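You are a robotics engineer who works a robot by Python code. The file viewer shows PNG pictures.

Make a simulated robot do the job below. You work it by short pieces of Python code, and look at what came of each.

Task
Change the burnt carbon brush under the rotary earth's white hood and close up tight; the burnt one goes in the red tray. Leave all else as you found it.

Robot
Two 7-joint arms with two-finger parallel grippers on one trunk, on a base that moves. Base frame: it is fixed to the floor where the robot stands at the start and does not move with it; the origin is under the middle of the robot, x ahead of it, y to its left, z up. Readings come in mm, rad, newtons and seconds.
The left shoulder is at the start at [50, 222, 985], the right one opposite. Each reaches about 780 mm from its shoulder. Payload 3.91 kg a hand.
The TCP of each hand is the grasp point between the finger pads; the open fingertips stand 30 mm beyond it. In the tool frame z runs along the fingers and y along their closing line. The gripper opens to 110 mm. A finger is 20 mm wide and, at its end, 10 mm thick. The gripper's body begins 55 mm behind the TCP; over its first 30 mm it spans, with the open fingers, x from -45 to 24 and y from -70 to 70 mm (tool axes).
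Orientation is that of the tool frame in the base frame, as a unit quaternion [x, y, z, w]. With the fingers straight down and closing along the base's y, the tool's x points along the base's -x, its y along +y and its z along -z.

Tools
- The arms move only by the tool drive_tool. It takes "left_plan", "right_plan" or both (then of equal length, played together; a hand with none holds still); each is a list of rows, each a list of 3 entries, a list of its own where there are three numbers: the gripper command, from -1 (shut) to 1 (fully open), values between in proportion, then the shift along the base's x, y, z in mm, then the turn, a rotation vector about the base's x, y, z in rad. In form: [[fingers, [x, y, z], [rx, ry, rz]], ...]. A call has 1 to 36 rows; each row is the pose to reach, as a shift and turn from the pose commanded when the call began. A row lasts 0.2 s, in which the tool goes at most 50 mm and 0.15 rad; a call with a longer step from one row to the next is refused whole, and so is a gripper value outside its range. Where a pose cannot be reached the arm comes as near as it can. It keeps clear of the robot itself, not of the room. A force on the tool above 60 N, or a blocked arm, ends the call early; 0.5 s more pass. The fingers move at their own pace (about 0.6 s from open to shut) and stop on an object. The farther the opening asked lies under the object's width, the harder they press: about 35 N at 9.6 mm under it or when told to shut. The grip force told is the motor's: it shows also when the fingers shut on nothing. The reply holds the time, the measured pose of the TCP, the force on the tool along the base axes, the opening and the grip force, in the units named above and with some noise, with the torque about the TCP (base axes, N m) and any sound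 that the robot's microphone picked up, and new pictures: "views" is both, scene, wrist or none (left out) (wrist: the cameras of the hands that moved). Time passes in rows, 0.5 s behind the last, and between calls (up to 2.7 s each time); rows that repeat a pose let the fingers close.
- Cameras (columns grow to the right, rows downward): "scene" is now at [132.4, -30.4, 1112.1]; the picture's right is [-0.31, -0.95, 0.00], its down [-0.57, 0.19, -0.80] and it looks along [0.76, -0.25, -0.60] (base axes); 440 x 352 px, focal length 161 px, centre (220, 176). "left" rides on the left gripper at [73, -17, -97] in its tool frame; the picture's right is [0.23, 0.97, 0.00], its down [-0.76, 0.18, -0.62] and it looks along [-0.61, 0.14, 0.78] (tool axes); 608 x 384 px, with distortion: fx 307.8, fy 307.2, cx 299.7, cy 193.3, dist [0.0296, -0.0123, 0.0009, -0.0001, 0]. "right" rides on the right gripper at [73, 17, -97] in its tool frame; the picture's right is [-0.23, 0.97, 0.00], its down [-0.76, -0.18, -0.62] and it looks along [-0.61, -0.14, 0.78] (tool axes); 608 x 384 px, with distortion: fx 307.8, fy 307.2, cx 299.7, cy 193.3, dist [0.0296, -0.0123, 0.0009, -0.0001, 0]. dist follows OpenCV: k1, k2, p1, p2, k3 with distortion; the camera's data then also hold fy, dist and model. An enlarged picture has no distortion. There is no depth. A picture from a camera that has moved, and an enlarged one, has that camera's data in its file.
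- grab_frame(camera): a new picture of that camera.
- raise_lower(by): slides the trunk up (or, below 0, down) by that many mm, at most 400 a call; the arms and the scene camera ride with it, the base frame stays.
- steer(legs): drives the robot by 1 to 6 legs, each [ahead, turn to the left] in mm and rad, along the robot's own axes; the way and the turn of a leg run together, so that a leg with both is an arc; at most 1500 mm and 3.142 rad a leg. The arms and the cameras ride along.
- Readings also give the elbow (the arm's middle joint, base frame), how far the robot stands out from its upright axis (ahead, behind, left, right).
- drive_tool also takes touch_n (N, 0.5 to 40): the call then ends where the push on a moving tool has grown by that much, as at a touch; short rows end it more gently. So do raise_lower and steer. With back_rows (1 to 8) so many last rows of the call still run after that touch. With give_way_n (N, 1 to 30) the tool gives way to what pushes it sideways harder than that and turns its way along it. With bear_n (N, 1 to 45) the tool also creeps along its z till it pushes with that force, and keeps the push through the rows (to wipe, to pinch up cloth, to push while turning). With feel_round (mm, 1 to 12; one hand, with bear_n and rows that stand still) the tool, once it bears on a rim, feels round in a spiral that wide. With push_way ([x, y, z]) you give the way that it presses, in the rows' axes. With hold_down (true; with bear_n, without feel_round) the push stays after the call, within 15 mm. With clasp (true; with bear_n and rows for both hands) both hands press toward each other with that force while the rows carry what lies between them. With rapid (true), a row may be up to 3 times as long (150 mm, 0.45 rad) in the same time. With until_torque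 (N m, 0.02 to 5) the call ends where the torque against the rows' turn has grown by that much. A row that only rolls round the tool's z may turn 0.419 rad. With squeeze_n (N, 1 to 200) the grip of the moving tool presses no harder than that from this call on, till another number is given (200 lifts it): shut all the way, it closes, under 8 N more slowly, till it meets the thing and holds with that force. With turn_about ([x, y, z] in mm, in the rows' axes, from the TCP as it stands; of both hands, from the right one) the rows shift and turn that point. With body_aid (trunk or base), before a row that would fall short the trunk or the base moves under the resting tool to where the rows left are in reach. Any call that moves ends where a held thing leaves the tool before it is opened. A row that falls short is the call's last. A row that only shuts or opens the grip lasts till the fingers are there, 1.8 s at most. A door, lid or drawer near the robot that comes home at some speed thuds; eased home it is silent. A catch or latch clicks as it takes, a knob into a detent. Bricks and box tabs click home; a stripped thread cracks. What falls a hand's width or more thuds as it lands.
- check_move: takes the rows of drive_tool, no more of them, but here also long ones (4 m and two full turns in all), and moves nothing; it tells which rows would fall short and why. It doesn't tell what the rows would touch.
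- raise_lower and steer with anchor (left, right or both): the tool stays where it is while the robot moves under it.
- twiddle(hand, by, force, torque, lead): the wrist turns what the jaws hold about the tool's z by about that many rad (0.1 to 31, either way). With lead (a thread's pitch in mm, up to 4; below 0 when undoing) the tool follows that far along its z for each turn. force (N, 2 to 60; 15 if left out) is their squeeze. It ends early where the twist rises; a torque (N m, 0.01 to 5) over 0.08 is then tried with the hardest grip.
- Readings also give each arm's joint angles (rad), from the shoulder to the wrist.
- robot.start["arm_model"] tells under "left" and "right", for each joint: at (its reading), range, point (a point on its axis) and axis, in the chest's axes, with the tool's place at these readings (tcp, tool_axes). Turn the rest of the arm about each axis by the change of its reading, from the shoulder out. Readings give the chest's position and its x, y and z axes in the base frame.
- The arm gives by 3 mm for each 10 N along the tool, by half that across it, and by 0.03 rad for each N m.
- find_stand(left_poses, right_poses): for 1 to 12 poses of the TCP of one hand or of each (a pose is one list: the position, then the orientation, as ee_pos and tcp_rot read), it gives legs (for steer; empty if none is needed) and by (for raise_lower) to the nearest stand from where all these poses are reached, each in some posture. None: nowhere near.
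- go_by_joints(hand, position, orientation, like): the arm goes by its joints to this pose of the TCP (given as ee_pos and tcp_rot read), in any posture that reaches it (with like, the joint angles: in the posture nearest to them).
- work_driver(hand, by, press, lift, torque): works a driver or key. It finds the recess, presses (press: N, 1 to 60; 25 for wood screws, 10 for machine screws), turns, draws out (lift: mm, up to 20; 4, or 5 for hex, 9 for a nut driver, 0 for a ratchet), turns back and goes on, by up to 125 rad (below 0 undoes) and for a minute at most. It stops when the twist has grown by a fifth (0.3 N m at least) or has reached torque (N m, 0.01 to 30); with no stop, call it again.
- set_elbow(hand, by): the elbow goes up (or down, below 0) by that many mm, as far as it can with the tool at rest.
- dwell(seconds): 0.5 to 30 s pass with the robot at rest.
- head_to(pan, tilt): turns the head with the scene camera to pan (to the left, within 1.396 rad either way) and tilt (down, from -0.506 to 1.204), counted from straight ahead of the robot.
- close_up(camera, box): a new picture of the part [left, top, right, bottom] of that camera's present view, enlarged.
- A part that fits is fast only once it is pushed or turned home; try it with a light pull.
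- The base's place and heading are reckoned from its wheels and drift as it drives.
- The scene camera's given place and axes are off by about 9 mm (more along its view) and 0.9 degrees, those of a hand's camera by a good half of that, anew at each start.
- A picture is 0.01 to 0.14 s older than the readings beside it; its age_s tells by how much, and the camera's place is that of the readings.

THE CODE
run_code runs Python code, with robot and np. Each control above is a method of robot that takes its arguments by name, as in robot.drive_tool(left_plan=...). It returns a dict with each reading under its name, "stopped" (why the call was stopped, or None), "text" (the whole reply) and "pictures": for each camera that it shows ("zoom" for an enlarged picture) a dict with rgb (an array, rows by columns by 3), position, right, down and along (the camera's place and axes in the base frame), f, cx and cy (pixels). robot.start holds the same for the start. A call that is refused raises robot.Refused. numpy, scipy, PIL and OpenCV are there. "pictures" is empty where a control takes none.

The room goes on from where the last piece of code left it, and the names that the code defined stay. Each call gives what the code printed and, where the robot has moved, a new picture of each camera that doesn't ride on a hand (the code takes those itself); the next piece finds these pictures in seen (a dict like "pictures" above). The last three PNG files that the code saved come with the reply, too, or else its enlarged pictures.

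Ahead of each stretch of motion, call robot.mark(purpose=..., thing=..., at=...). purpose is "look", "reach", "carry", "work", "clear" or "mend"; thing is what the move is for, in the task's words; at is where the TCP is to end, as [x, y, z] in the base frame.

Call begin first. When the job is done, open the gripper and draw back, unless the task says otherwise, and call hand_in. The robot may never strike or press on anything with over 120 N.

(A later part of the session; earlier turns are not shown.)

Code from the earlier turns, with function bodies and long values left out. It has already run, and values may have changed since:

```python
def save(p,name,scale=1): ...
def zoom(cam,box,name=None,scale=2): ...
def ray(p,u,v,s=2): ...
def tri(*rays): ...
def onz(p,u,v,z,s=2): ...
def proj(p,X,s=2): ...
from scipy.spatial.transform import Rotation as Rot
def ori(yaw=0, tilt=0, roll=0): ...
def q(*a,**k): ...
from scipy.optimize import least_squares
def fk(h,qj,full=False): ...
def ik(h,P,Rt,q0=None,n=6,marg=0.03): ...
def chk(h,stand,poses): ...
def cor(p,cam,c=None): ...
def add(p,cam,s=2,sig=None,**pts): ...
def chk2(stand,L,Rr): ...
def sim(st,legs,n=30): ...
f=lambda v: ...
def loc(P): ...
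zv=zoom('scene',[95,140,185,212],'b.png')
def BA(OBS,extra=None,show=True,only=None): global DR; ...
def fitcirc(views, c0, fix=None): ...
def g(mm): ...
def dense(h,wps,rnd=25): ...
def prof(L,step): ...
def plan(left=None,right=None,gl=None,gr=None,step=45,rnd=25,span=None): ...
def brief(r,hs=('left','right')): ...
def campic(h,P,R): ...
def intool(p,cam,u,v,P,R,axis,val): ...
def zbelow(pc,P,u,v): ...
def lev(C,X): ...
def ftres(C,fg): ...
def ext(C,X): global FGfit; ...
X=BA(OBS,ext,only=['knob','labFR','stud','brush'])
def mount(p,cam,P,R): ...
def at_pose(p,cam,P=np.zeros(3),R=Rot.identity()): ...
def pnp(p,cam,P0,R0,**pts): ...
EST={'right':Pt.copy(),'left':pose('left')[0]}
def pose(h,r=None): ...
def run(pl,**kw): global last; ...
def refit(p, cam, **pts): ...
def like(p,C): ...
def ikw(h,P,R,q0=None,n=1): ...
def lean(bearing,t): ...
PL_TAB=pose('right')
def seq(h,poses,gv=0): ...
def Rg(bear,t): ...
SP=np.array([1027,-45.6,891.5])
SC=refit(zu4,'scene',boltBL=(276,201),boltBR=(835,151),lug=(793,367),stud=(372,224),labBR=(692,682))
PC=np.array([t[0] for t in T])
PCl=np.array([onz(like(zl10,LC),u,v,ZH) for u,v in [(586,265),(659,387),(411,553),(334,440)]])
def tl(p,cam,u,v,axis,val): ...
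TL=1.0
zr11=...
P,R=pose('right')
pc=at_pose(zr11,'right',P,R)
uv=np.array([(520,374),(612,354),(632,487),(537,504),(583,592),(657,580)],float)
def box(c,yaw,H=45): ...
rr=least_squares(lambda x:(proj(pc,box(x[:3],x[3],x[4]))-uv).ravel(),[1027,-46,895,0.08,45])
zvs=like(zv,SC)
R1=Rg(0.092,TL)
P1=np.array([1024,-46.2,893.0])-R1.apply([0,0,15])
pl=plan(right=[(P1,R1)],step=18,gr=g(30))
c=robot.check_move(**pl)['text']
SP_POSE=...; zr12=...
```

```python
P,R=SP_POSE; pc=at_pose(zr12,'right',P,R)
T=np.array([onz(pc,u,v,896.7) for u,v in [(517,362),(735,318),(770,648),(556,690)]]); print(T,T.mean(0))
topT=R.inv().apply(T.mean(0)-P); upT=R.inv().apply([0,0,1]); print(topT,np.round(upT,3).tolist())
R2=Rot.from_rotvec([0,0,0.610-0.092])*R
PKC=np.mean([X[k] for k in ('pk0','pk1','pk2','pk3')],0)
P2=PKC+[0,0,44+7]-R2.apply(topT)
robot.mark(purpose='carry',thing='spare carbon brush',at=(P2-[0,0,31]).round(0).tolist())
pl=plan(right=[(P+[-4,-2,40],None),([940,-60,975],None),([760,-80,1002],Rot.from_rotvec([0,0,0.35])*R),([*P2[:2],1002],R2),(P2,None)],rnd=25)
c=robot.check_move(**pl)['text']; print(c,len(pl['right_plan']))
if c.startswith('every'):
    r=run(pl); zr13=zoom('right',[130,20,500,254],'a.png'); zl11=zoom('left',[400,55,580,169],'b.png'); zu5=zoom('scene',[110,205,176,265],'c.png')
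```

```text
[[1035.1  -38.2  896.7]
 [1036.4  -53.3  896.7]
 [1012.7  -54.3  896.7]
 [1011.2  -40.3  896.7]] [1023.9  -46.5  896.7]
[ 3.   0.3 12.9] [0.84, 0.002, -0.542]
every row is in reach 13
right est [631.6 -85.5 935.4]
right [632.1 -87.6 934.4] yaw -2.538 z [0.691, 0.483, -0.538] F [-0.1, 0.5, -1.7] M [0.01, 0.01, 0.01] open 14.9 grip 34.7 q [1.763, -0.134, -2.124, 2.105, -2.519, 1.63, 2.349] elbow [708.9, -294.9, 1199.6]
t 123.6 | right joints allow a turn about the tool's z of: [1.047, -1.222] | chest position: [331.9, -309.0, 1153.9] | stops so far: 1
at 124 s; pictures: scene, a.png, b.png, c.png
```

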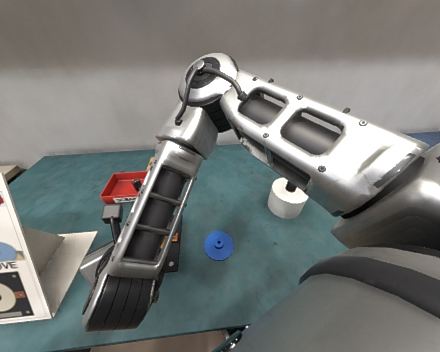

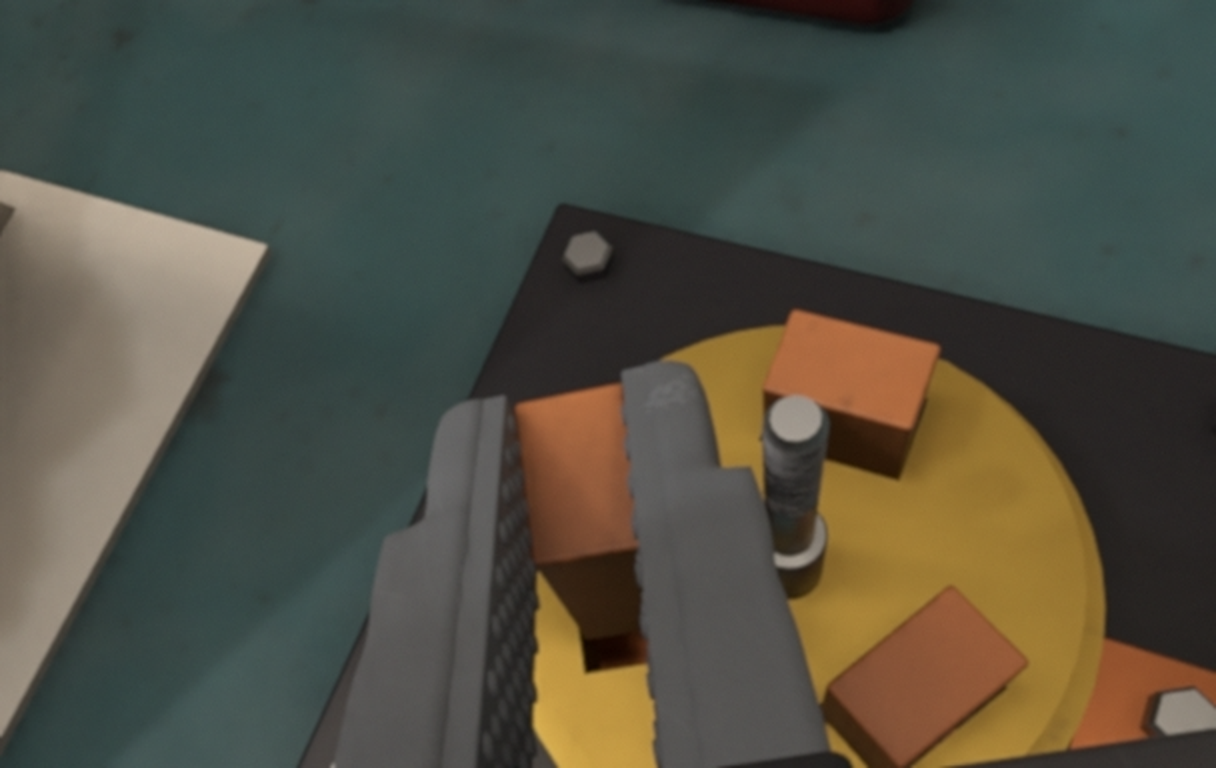

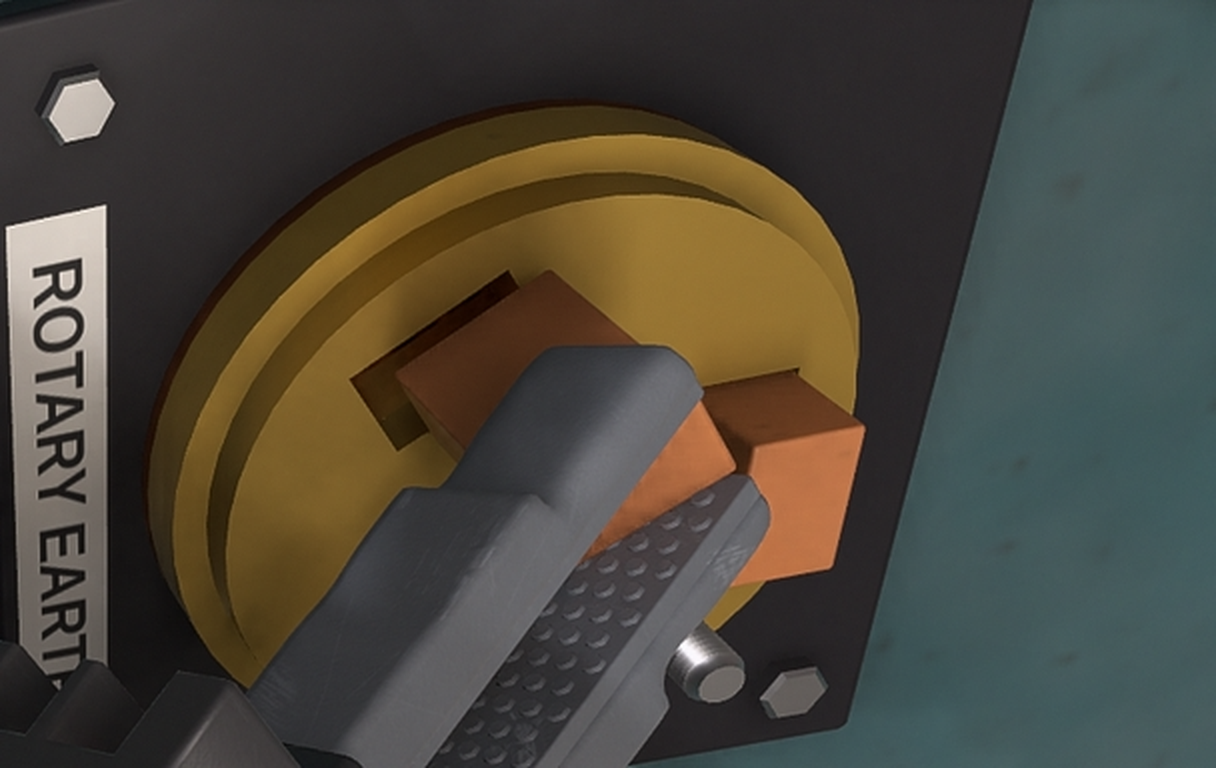

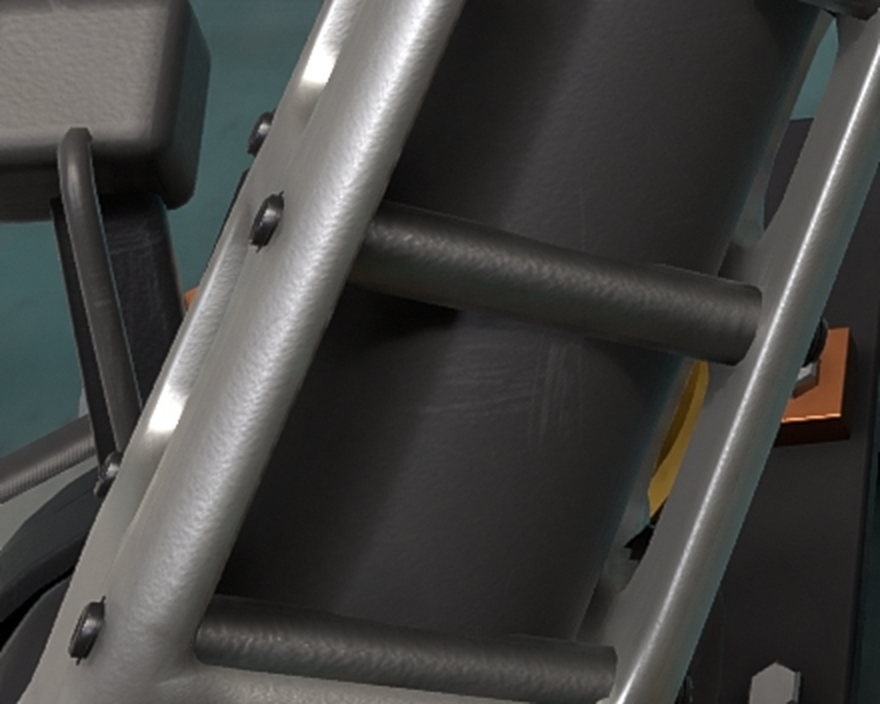

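```python
X.update(s0=np.array([695.4,-87.6,899.9]),s1=np.array([697.2,-112.,900.0]),s2=np.array([682.5,-113.2,899.6]),s3=np.array([680.2,-89.,899.6]))
Pt,Rt=pnp(zr13,'right',*pose('right'),boltBL=(587,251),stud=(796,418),pk3=(585,672),s0=(793,311),s1=(941,347),s2=(912,431),s3=(764,388),lug=(1187,713))
RC=at_pose(zr13,'right',Pt,Rt)
LC2=refit(zl11,'left',boltFL=(81,110),boltBR=(795,693),stud=(721,684),pk0=(509,270),pk3=(350,378),pk2=(398,451),s0=(864,426),s1=(831,570),labFL=(5,227),labBL=(105,205))
print(proj(RC,X['pk3']),proj(LC2,[X['pk0'],X['pk3']]))
b3=tri(ray(RC,586,639),ray(LC2,395,375)); print(b3,tri(ray(RC,585,672),ray(LC2,350,378)))
def bx(x,pts): return x[:3]+(Rot.from_rotvec([x[4],x[5],0])*Rot.from_rotvec([0,0,x[3]])).apply(np.array(pts)*[12.35,7.85,x[6]])
def f(x): return np.r_[(proj(RC,bx(x,[(-1,1,0),(1,1,1),(-1,1,1),(1,-1,1)]))-[(586,639),(515,405),(534,564),(622,383)]).ravel(),(proj(LC2,bx(x,[(1,1,0),(-1,1,0),(1,-1,1)]))-[(549,269),(395,375),(737,468)]).ravel(),x[4:6]/0.01,(x[3]-0.607)/0.01]
rr=least_squares(f,[*PKC[:2],887,0.61,0,0,44]); print(np.round(rr.x,3).tolist(),rr.fun); print('offset',rr.x[:3]-PKC)
```

```text
pnp [634.4 -84.9 935. ] d [ 2.8  0.5 -0.4] [-0.0013, 0.002, -0.0004] res 3.6
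refit [-0.0021, -0.0018, 0.0009, -1.4499, 2.1611, -1.0857] 1.5
[[587.2 674. ]] [[508.8 269.8]
 [349.9 380.5]]
(array([631.6, -77.2, 884.1]), [0.0, 0.0]) (array([626.6, -78.7, 880. ]), [0.1, 0.1])
[646.096, -76.643, 883.938, 0.605, 0.004, 0.002, 42.718] [ 0.   0.7  0.  -0.3 -0.1  1.1  0.1 -0.   0.8  0.2 -0.8 -0.1  0.8 -0.5
  0.4  0.2 -0.2]
offset [4.1 1.9 4. ]
at 124 s; pictures: none, as the robot has not moved
```

```python
EST['right']=Pt.copy(); BOT=rr.x[:3]-Pt
r=run(dict(right_plan=[[-1,[-2.5,-1.1,-0.3],[0,0,0]],[-1,[-4.0,-1.8,-1.0],[0,0,0]]]))
zr14=zoom('right',[130,20,500,254],'a.png'); zl12=zoom('left',[400,55,580,169],'b.png')
```

```text
right est [630.4 -86.7 934. ]
right [627.6 -89.3 934.3] yaw -2.541 z [0.691, 0.482, -0.538] F [0.1, -0.9, -0.6] M [-0.03, 0.0, -0.03] open 14.9 grip 34.8 q [1.758, -0.141, -2.119, 2.114, -2.515, 1.646, 2.356] elbow [706.7, -291.6, 1197.5]
t 124.3 | right joints allow a turn about the tool's z of: [1.047, -1.222] | chest position: [331.9, -309.0, 1153.9] | stops so far: 1
at 124 s; pictures: scene, a.png, b.png
```

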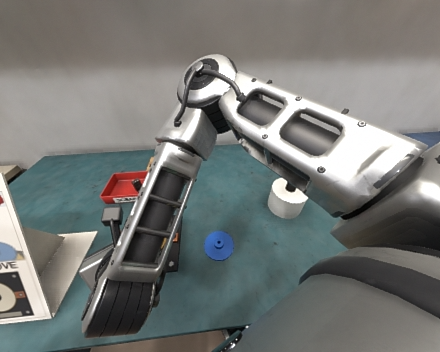

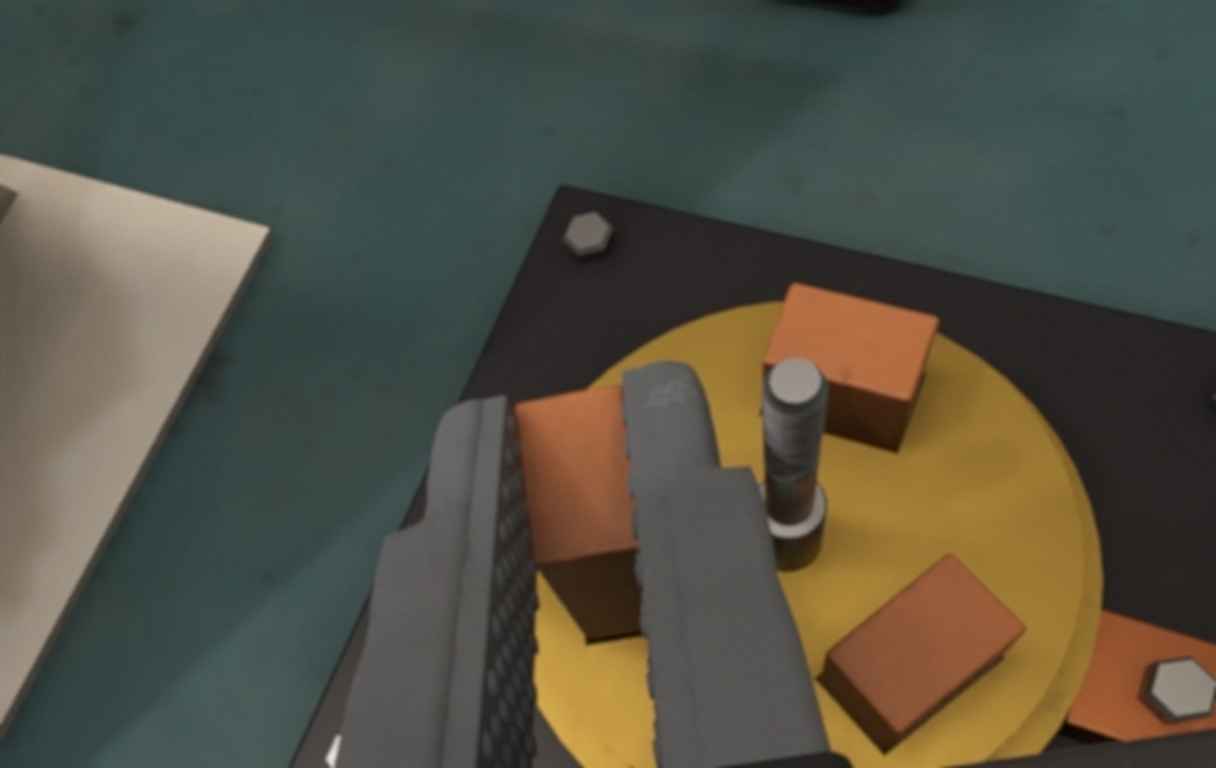

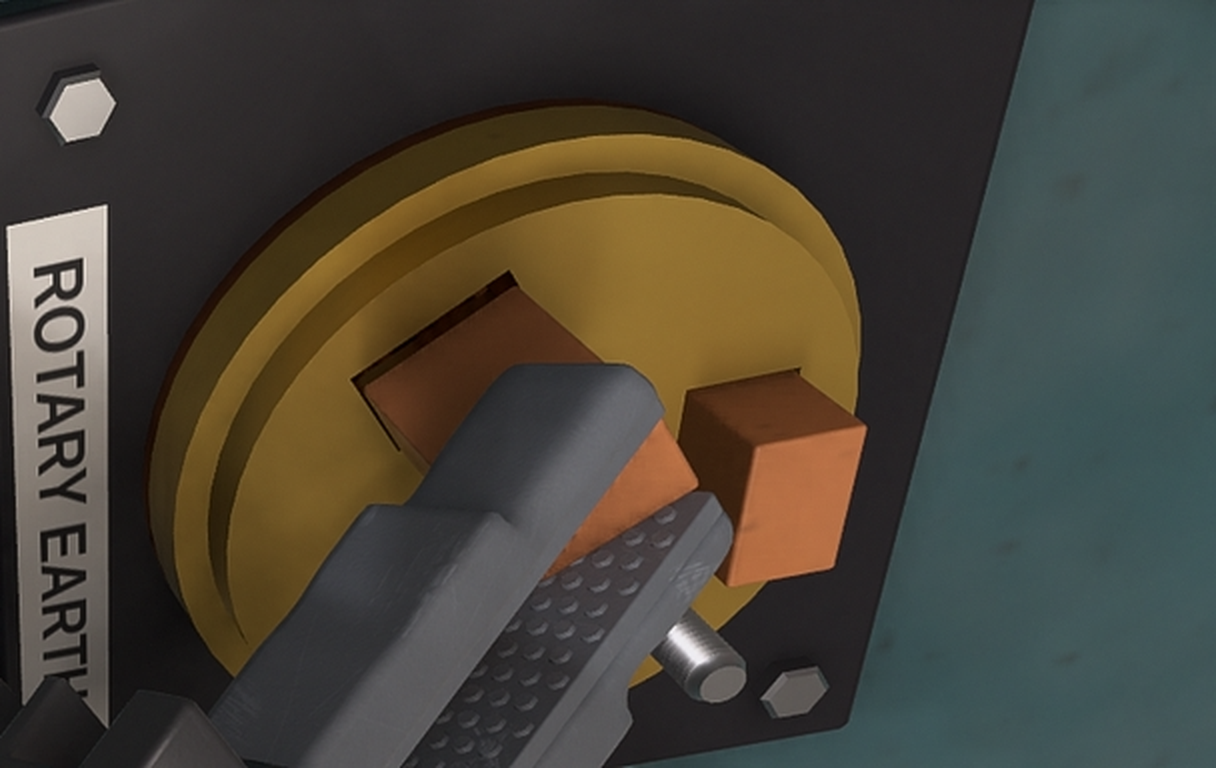

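```python
Pt,Rt=pnp(zr14,'right',*pose('right'),boltBL=(588,232),stud=(796,381),pk3=(586,644),s0=(791,284),s1=(939,319),s2=(910,401),s3=(763,360),lug=(1184,688))
RC=at_pose(zr14,'right',Pt,Rt)
def f(x): return np.r_[(proj(RC,bx(x,[(-1,1,0),(1,1,1),(-1,1,1),(1,-1,1)]))-[(586,639),(515,405),(534,564),(622,383)]).ravel(),(proj(LC2,bx(x,[(1,1,0),(-1,1,0),(1,-1,1)]))-[(515,285),(361,391),(698,486)]).ravel(),x[4:6]/0.01,(x[3]-0.607)/0.01]
rr=least_squares(f,[*PKC[:2],887,0.61,0,0,44]); print(np.round(rr.x,3).tolist(),rr.fun); print('offset',np.round(rr.x[:3]-PKC,2).tolist())
a=tri(ray(RC,586,639),ray(LC2,361,391))[0]; b=tri(ray(RC,586,644),ray(LC2,350,378))[0]; print(np.round(Rot.from_rotvec([0,0,-0.61]).apply(a-b),2).tolist())
```

```text
pnp [630.2 -87.  934.1] d [-0.2 -0.3  0.1] [-0.0025, 0.001, 0.0027] res 2.6
[641.737, -78.821, 883.364, 0.605, 0.006, 0.001, 42.939] [-0.1  1.4 -0.1 -0.6 -0.2  1.6  0.5 -0.2  0.1  0.8  0.6 -0.7  1.  -0.7
  0.6  0.1 -0.2]
offset [-0.24, -0.24, 3.39]
[-0.07, -0.65, 3.77]
at 124 s; pictures: none, as the robot has not moved
```

```python
EST['right']=Pt.copy()
robot.mark(purpose='work',thing='spare carbon brush',at=[630.5,-86.7,908])
r=run(dict(right_plan=[[-1,[0.37,0.28,-z],[0,0,0]] for z in (1,2.5,4,6,10,15,20,23,25,27,28.5)]),touch_n=5)
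zr15=zoom('right',[130,20,500,254],'a.png'); zl13=zoom('left',[400,55,580,169],'b.png')
```

```text
right est [630.2 -86.9 931.6]
right [627.8 -88.5 931.6] yaw -2.537 z [0.692, 0.483, -0.537] F [-0.9, 0.3, 0.5] M [0.01, -0.02, -0.04] open 14.9 grip 35.4 q [1.751, -0.145, -2.126, 2.103, -2.522, 1.642, 2.354] elbow [708.3, -293.1, 1197.0]
t 125.7 | right joints allow a turn about the tool's z of: [1.047, -1.222] | chest position: [331.8, -309.1, 1153.8] | stops so far: 1 | stopped in row 4 (right hand): the force on the tool changed by as much as was asked; the commanded pose now lies on the row's line, as far along as the tool got
at 126 s; pictures: scene, a.png, b.png
```

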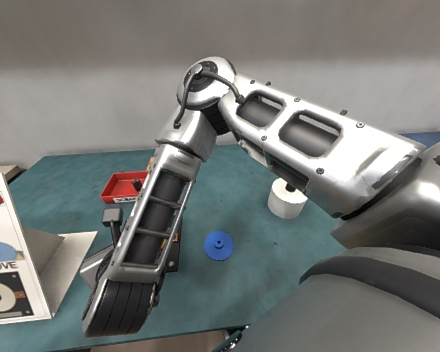

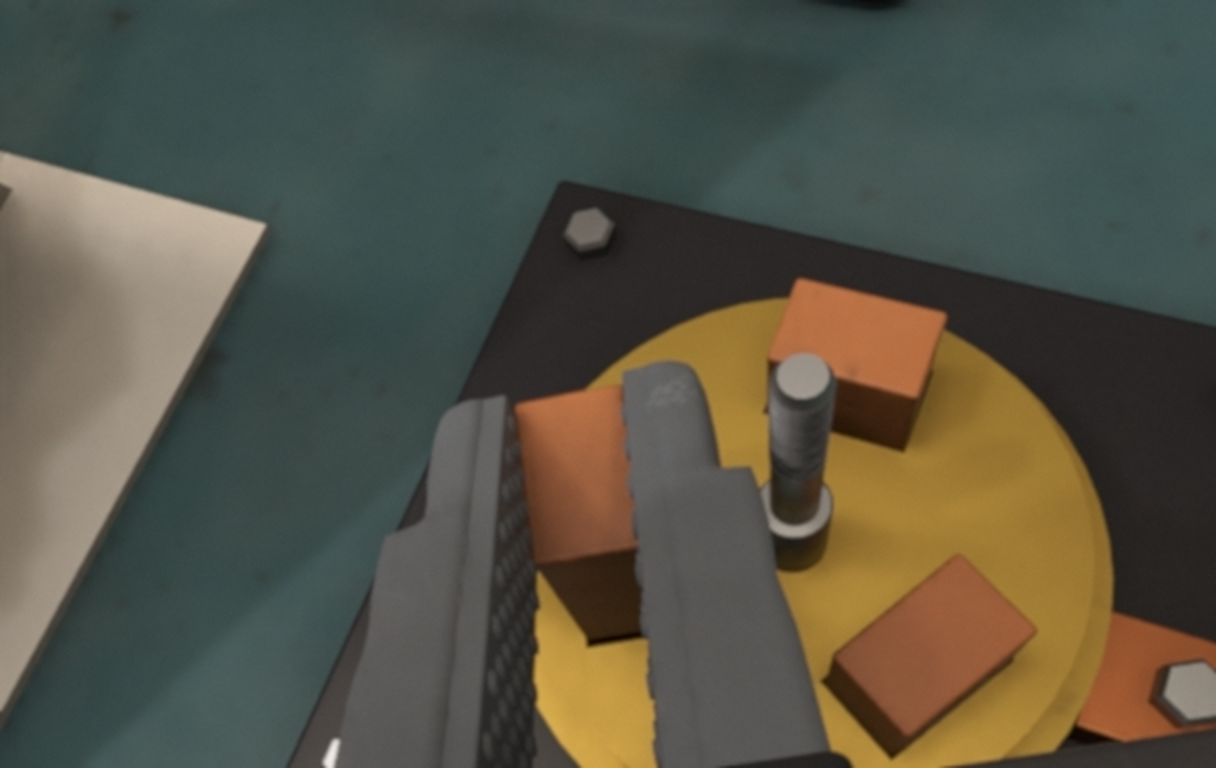

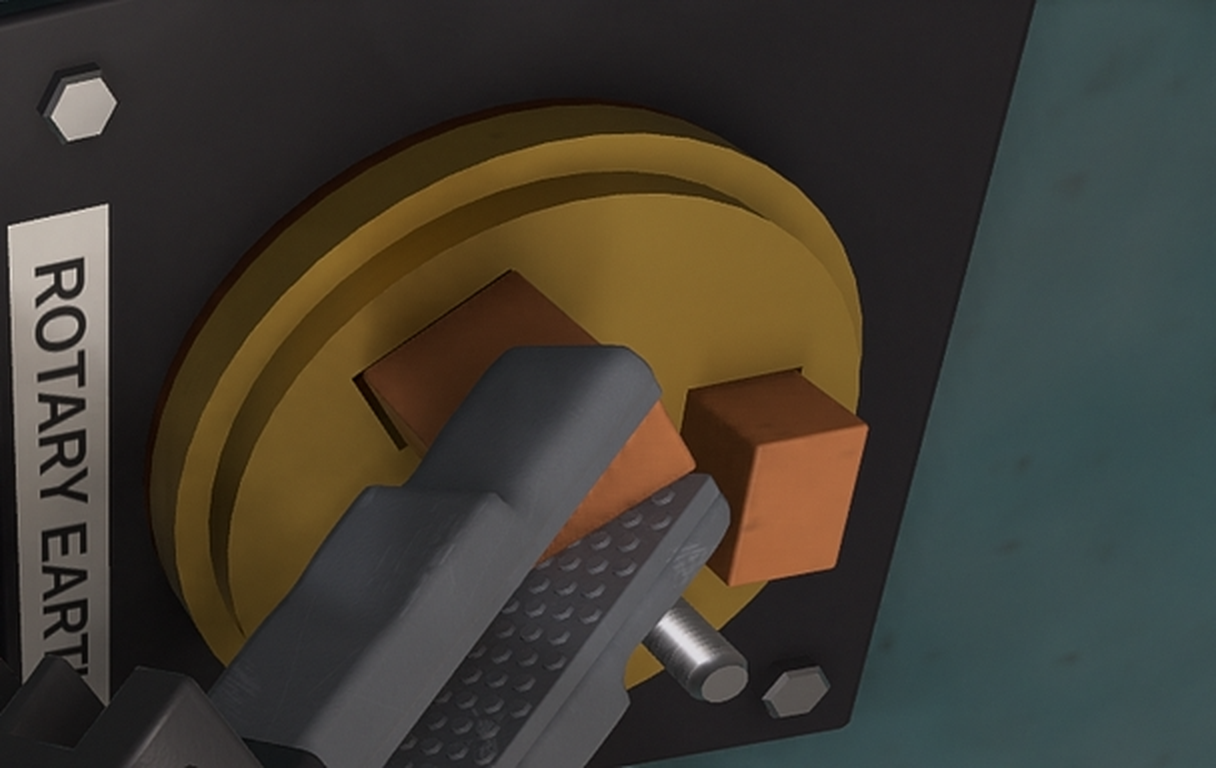

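```python
zl14=zoom('left',[440,85,497,121],'a.png'); zr16=zoom('right',[285,195,345,233],'b.png')
```

```text
at 126 s; pictures: a.png, b.png
```

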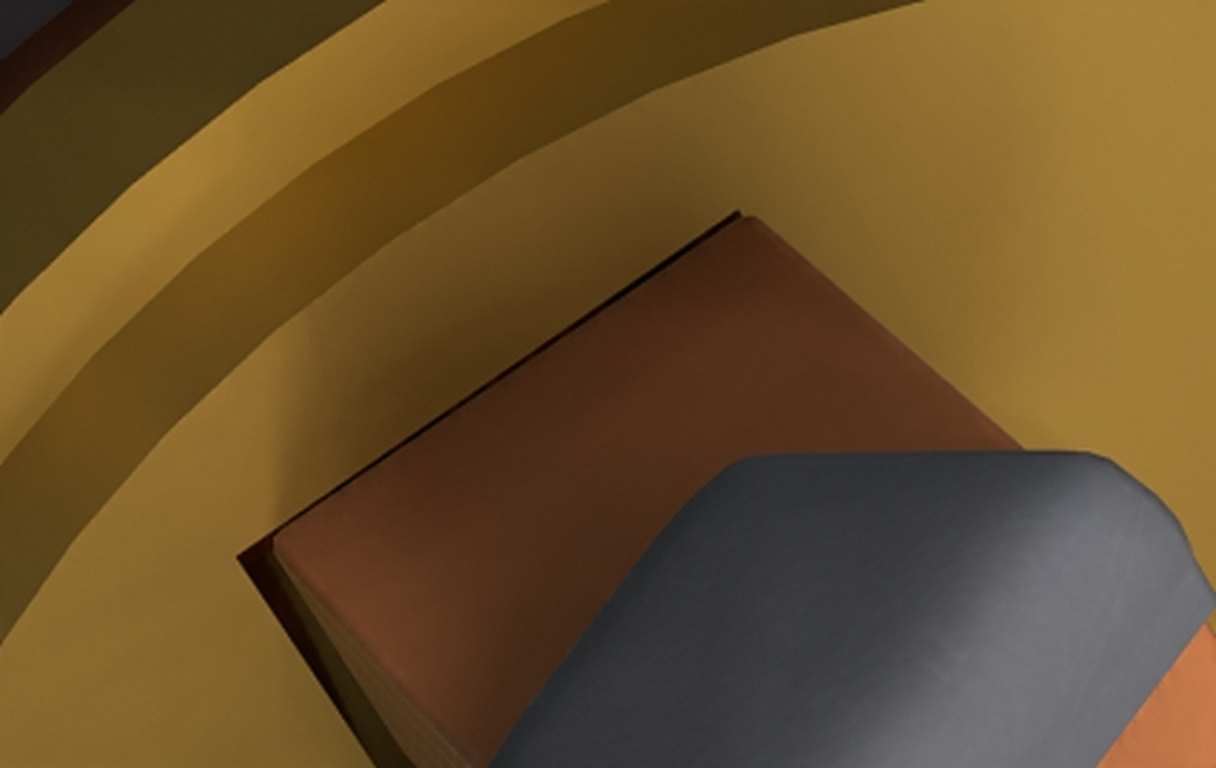

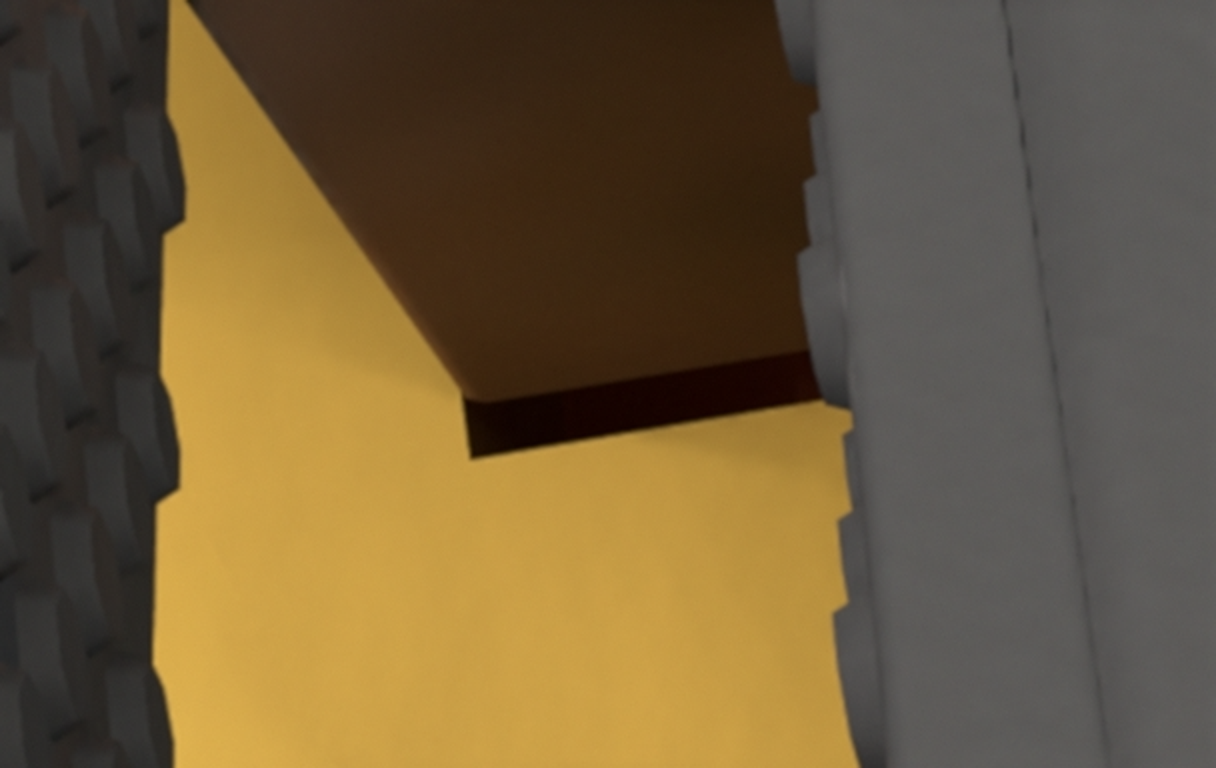

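```python
r=run(dict(right_plan=[[-1,[-0.6,-0.9,-z],[0,0,0.004]] for z in (-0.6,-0.3,1,3,7,12,17,20,22,24,25.5)]),touch_n=5)
zr15=zoom('right',[130,20,500,254],'a.png'); zl13=zoom('left',[400,55,580,169],'b.png')
```

```text
right est [630.2 -87.  931.5]
right [627.6 -88.7 931.6] yaw -2.537 z [0.692, 0.483, -0.537] F [-0.2, 0.0, -0.5] M [0.05, -0.01, -0.01] open 14.9 grip 34.9 q [1.749, -0.143, -2.124, 2.105, -2.524, 1.644, 2.354] elbow [710.3, -290.9, 1197.9]
t 127.2 | right joints allow a turn about the tool's z of: [1.047, -1.222] | chest position: [331.8, -309.1, 1153.8] | stops so far: 1 | stopped in row 5 (right hand): the force on the tool changed by as much as was asked; the commanded pose now lies on the row's line, as far along as the tool got
at 127 s; pictures: scene, a.png, b.png
```

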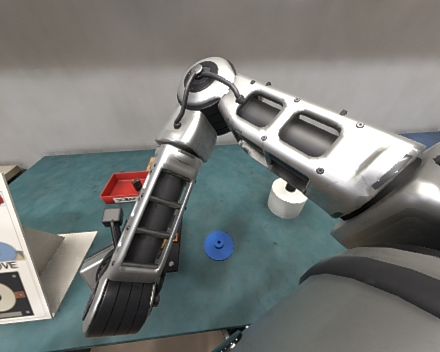

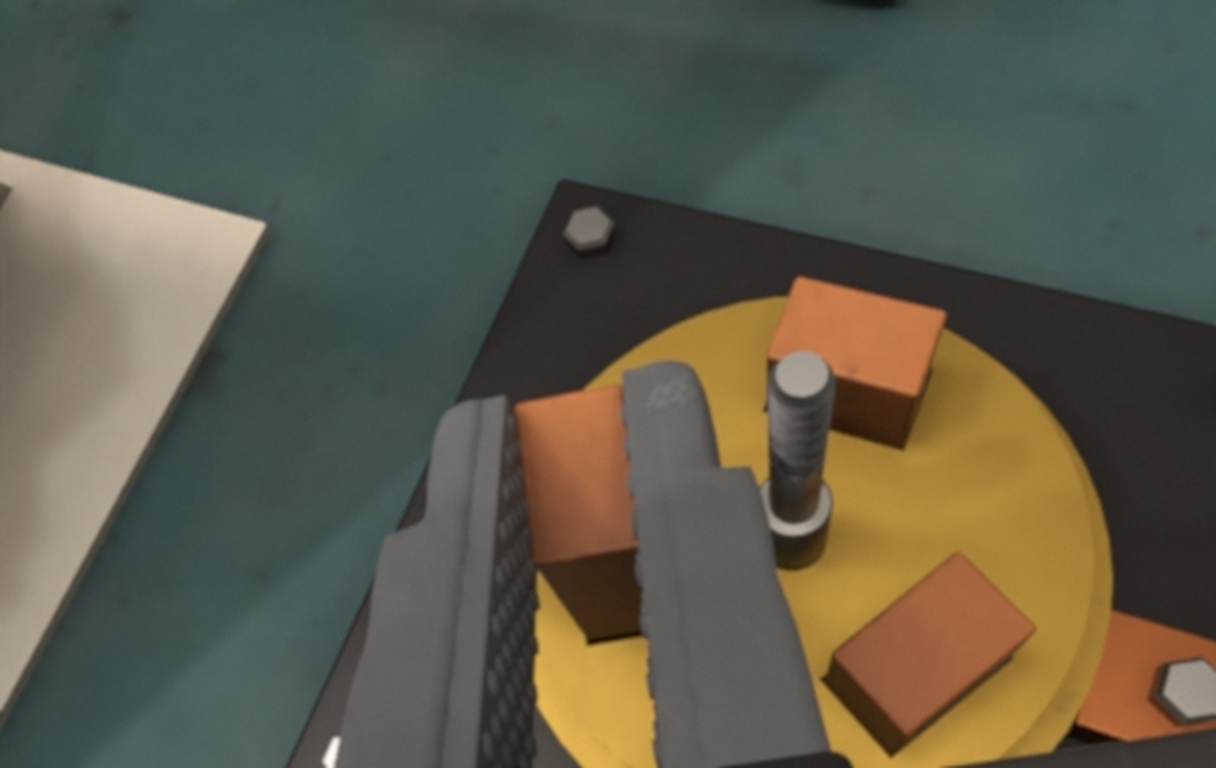

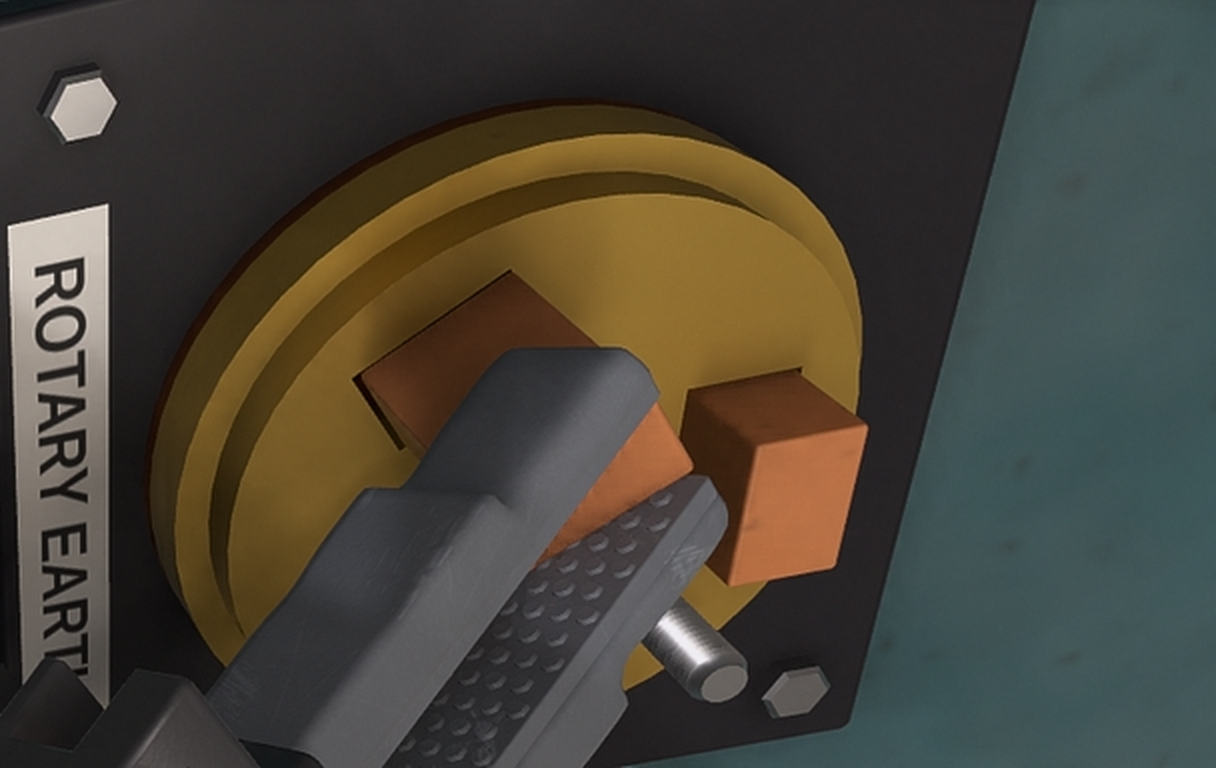

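```python
r=run(dict(right_plan=[[-1,[-0.5,-0.85,0.6],[0,0,0]]]))
zl14=zoom('left',[440,85,497,121],'a.png'); zr16=zoom('right',[285,195,345,233],'b.png')
```

```text
right est [629.7 -87.8 932.1]
right [627.9 -89.5 931.3] yaw -2.541 z [0.691, 0.482, -0.538] F [0.4, -0.5, -1.5] M [0.01, -0.05, -0.02] open 14.9 grip 34.7 q [1.747, -0.143, -2.124, 2.108, -2.522, 1.648, 2.358] elbow [708.7, -296.3, 1196.0]
t 127.7 | right joints allow a turn about the tool's z of: [1.047, -1.222] | chest position: [332.0, -309.0, 1153.9] | stops so far: 1
at 128 s; pictures: scene, a.png, b.png
```

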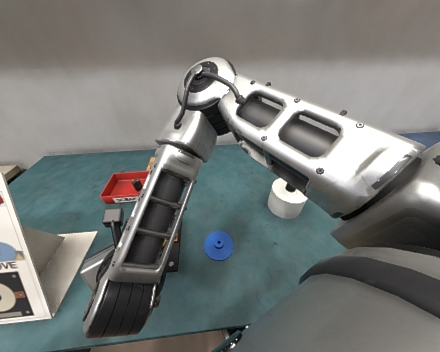

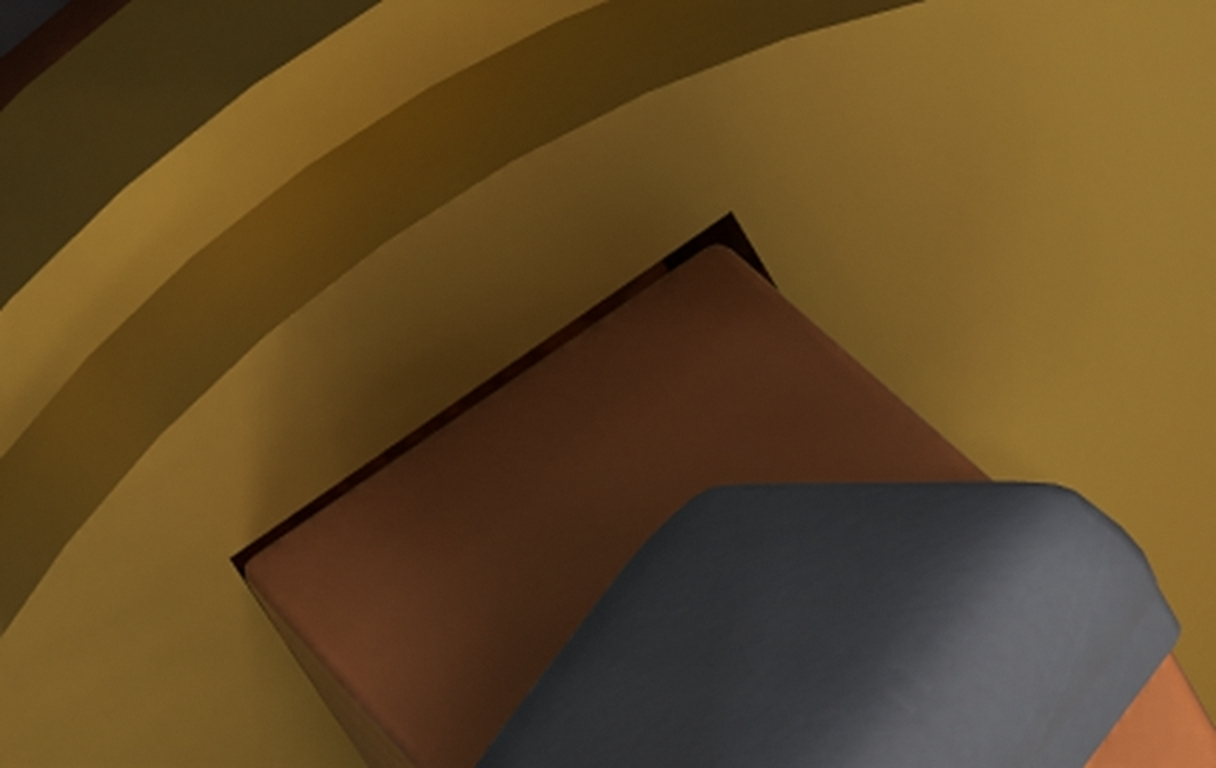

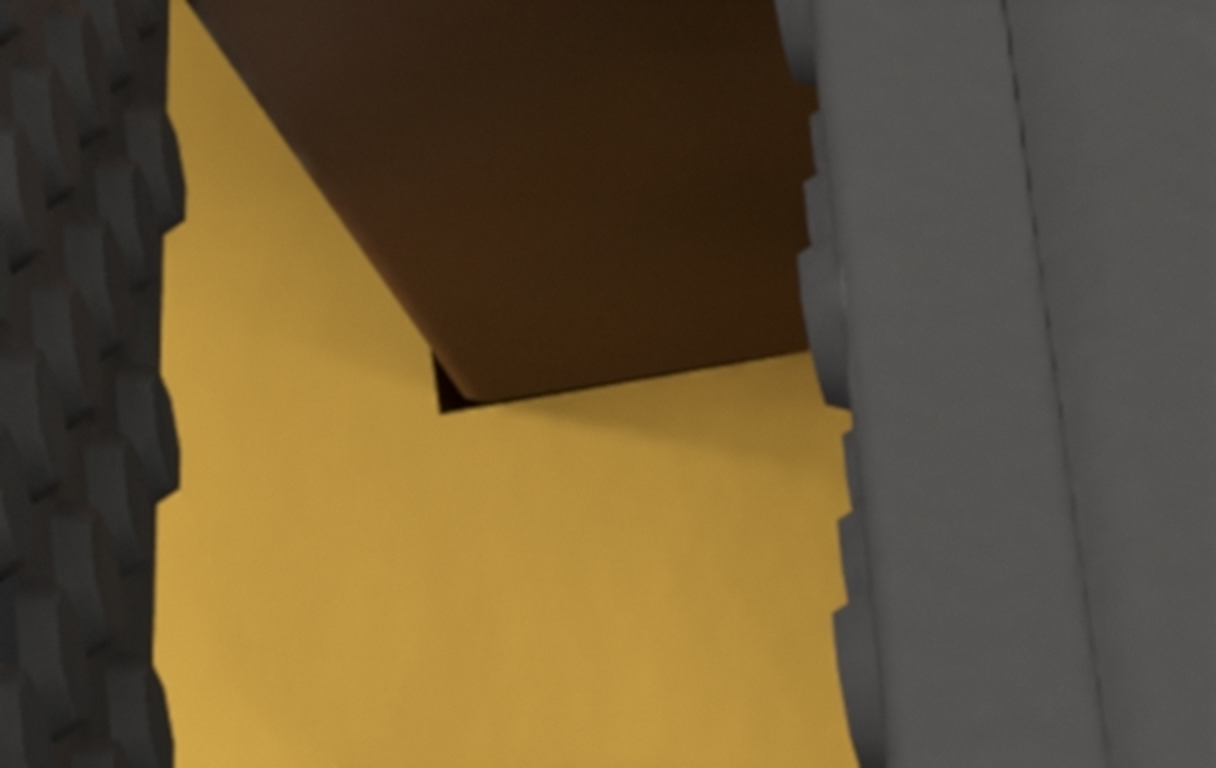

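```python
r=run(dict(right_plan=[[-1,[0.2,0.25,-z],[0,0,0]] for z in (0.7,2,4,8,13,18,21,23,24.5,26)]),touch_n=6)
zr15=zoom('right',[130,20,500,254],'a.png'); zl13=zoom('left',[400,55,580,169],'b.png')
```

```text
right est [629.9 -87.6 906.1]
right [628.  -90.7 906.8] yaw -2.532 z [0.69, 0.488, -0.534] F [-0.4, 1.4, 4.7] M [0.05, 0.01, 0.0] open 14.9 grip 35.1 q [1.693, -0.162, -2.187, 2.073, -2.585, 1.637, 2.382] elbow [707.8, -285.9, 1178.5]
t 130.0 | right joints allow a turn about the tool's z of: [0.873, -1.047] | chest position: [331.7, -309.1, 1154.0] | stops so far: 1
at 130 s; pictures: scene, a.png, b.png
```

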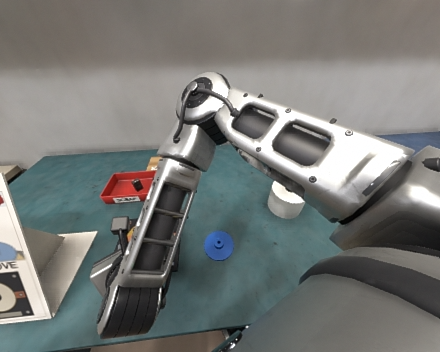

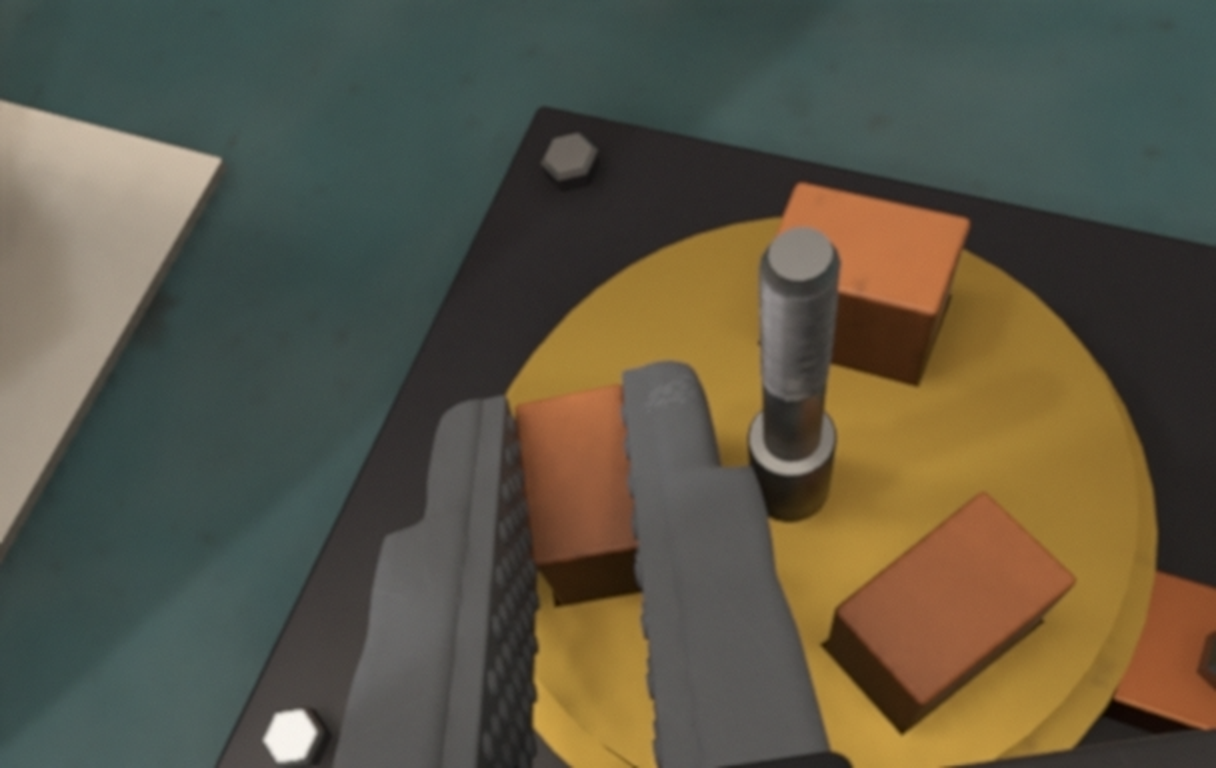

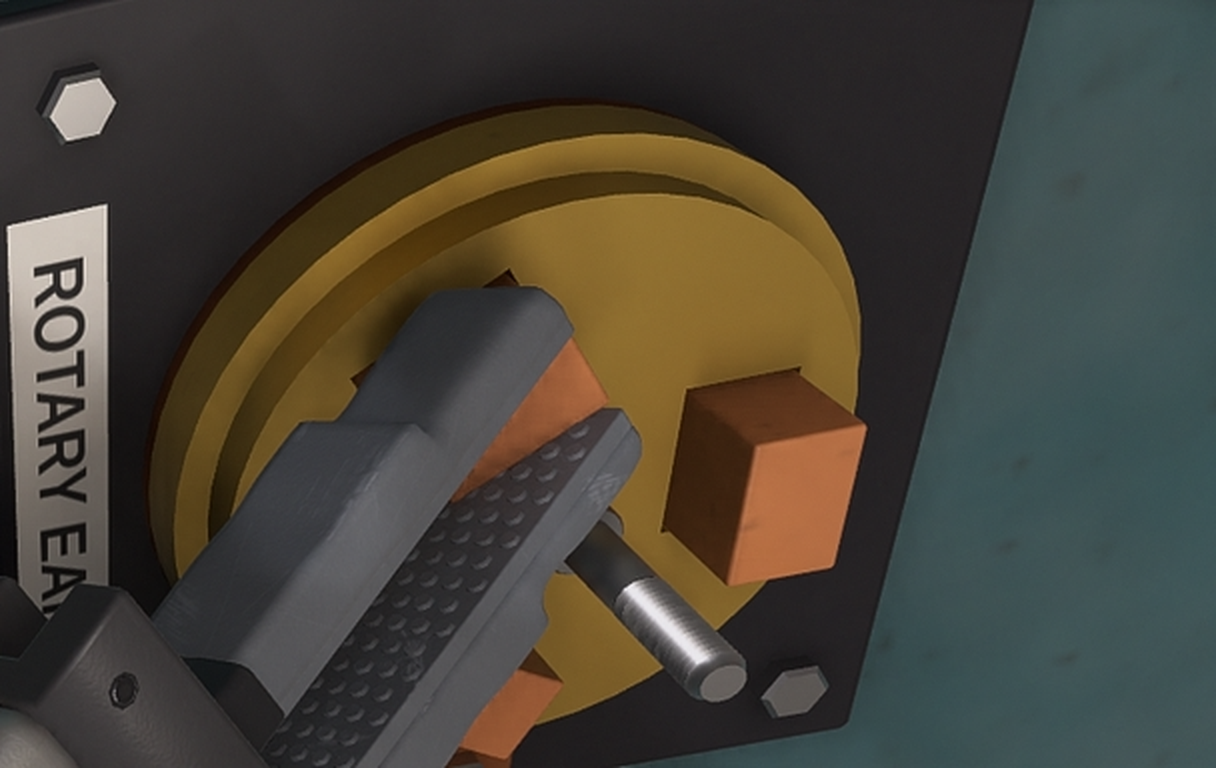

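```python
print(zbelow(LC2,np.array([656.6,-78.3,930]),608,404))
P,R=pose('right')
robot.mark(purpose='clear',thing='spare carbon brush',at=(P-R.apply([0,0,45])).round(0).tolist())
r=run(dict(right_plan=[[g(21),[0,0,1],[0,0,0]]]*2+[[g(21),(R.apply([0,0,-d])+[0,0,1]).tolist(),[0,0,0]] for d in (6,22,42)]))
robot.mark(purpose='reach',thing='blue plate',at=PL_TAB[0].round(0).tolist())
pl=plan(right=[([590,-150,968],Rg(0.65,0.75)),([*PL_TAB[0][:2],935],PL_TAB[1]),(PL_TAB[0]+[0,0,16],None)],gr=g(40),rnd=25)
c=robot.check_move(**pl)['text']; print(c,len(pl['right_plan']))
if c.startswith('every'):
    r=run(pl); zr17=zoom('right',[150,20,480,228],'a.png'); zu6=zoom('scene',[110,205,176,265],'b.png'); zl15=zoom('left',[400,55,580,169],'c.png')
```

```text
(np.float64(899.6), np.float64(2.0))
right est [ 600.9 -108.1  929.5]
right [ 599.  -112.   930.8] yaw -2.529 z [0.684, 0.487, -0.543] F [-0.2, 0.2, 0.1] M [-0.01, 0.02, 0.0] open 20.9 grip 0.0 q [1.707, -0.18, -2.108, 2.192, -2.517, 1.761, 2.407] elbow [700.4, -284.4, 1183.5]
t 131.4 | right joints allow a turn about the tool's z of: [0.873, -1.047] | chest position: [331.8, -309.1, 1153.9] | stops so far: 1
every row is in reach 10
right est [ 650.  -295.   892.7]
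right [ 649.6 -296.3  891.4] yaw -2.310 z [0.003, -0.001, -1.0] F [-0.1, -0.2, 0.5] M [0.02, -0.01, 0.0] open 40.1 grip 0.1 q [1.742, 0.731, -2.061, 2.36, -1.756, 1.22, 1.29] elbow [769.9, -534.9, 1187.1]
t 133.8 | right joints allow a turn about the tool's z of: [1.745, -4.363] | chest position: [331.9, -308.9, 1153.9] | stops so far: 1
at 134 s; pictures: scene, a.png, b.png, c.png
```

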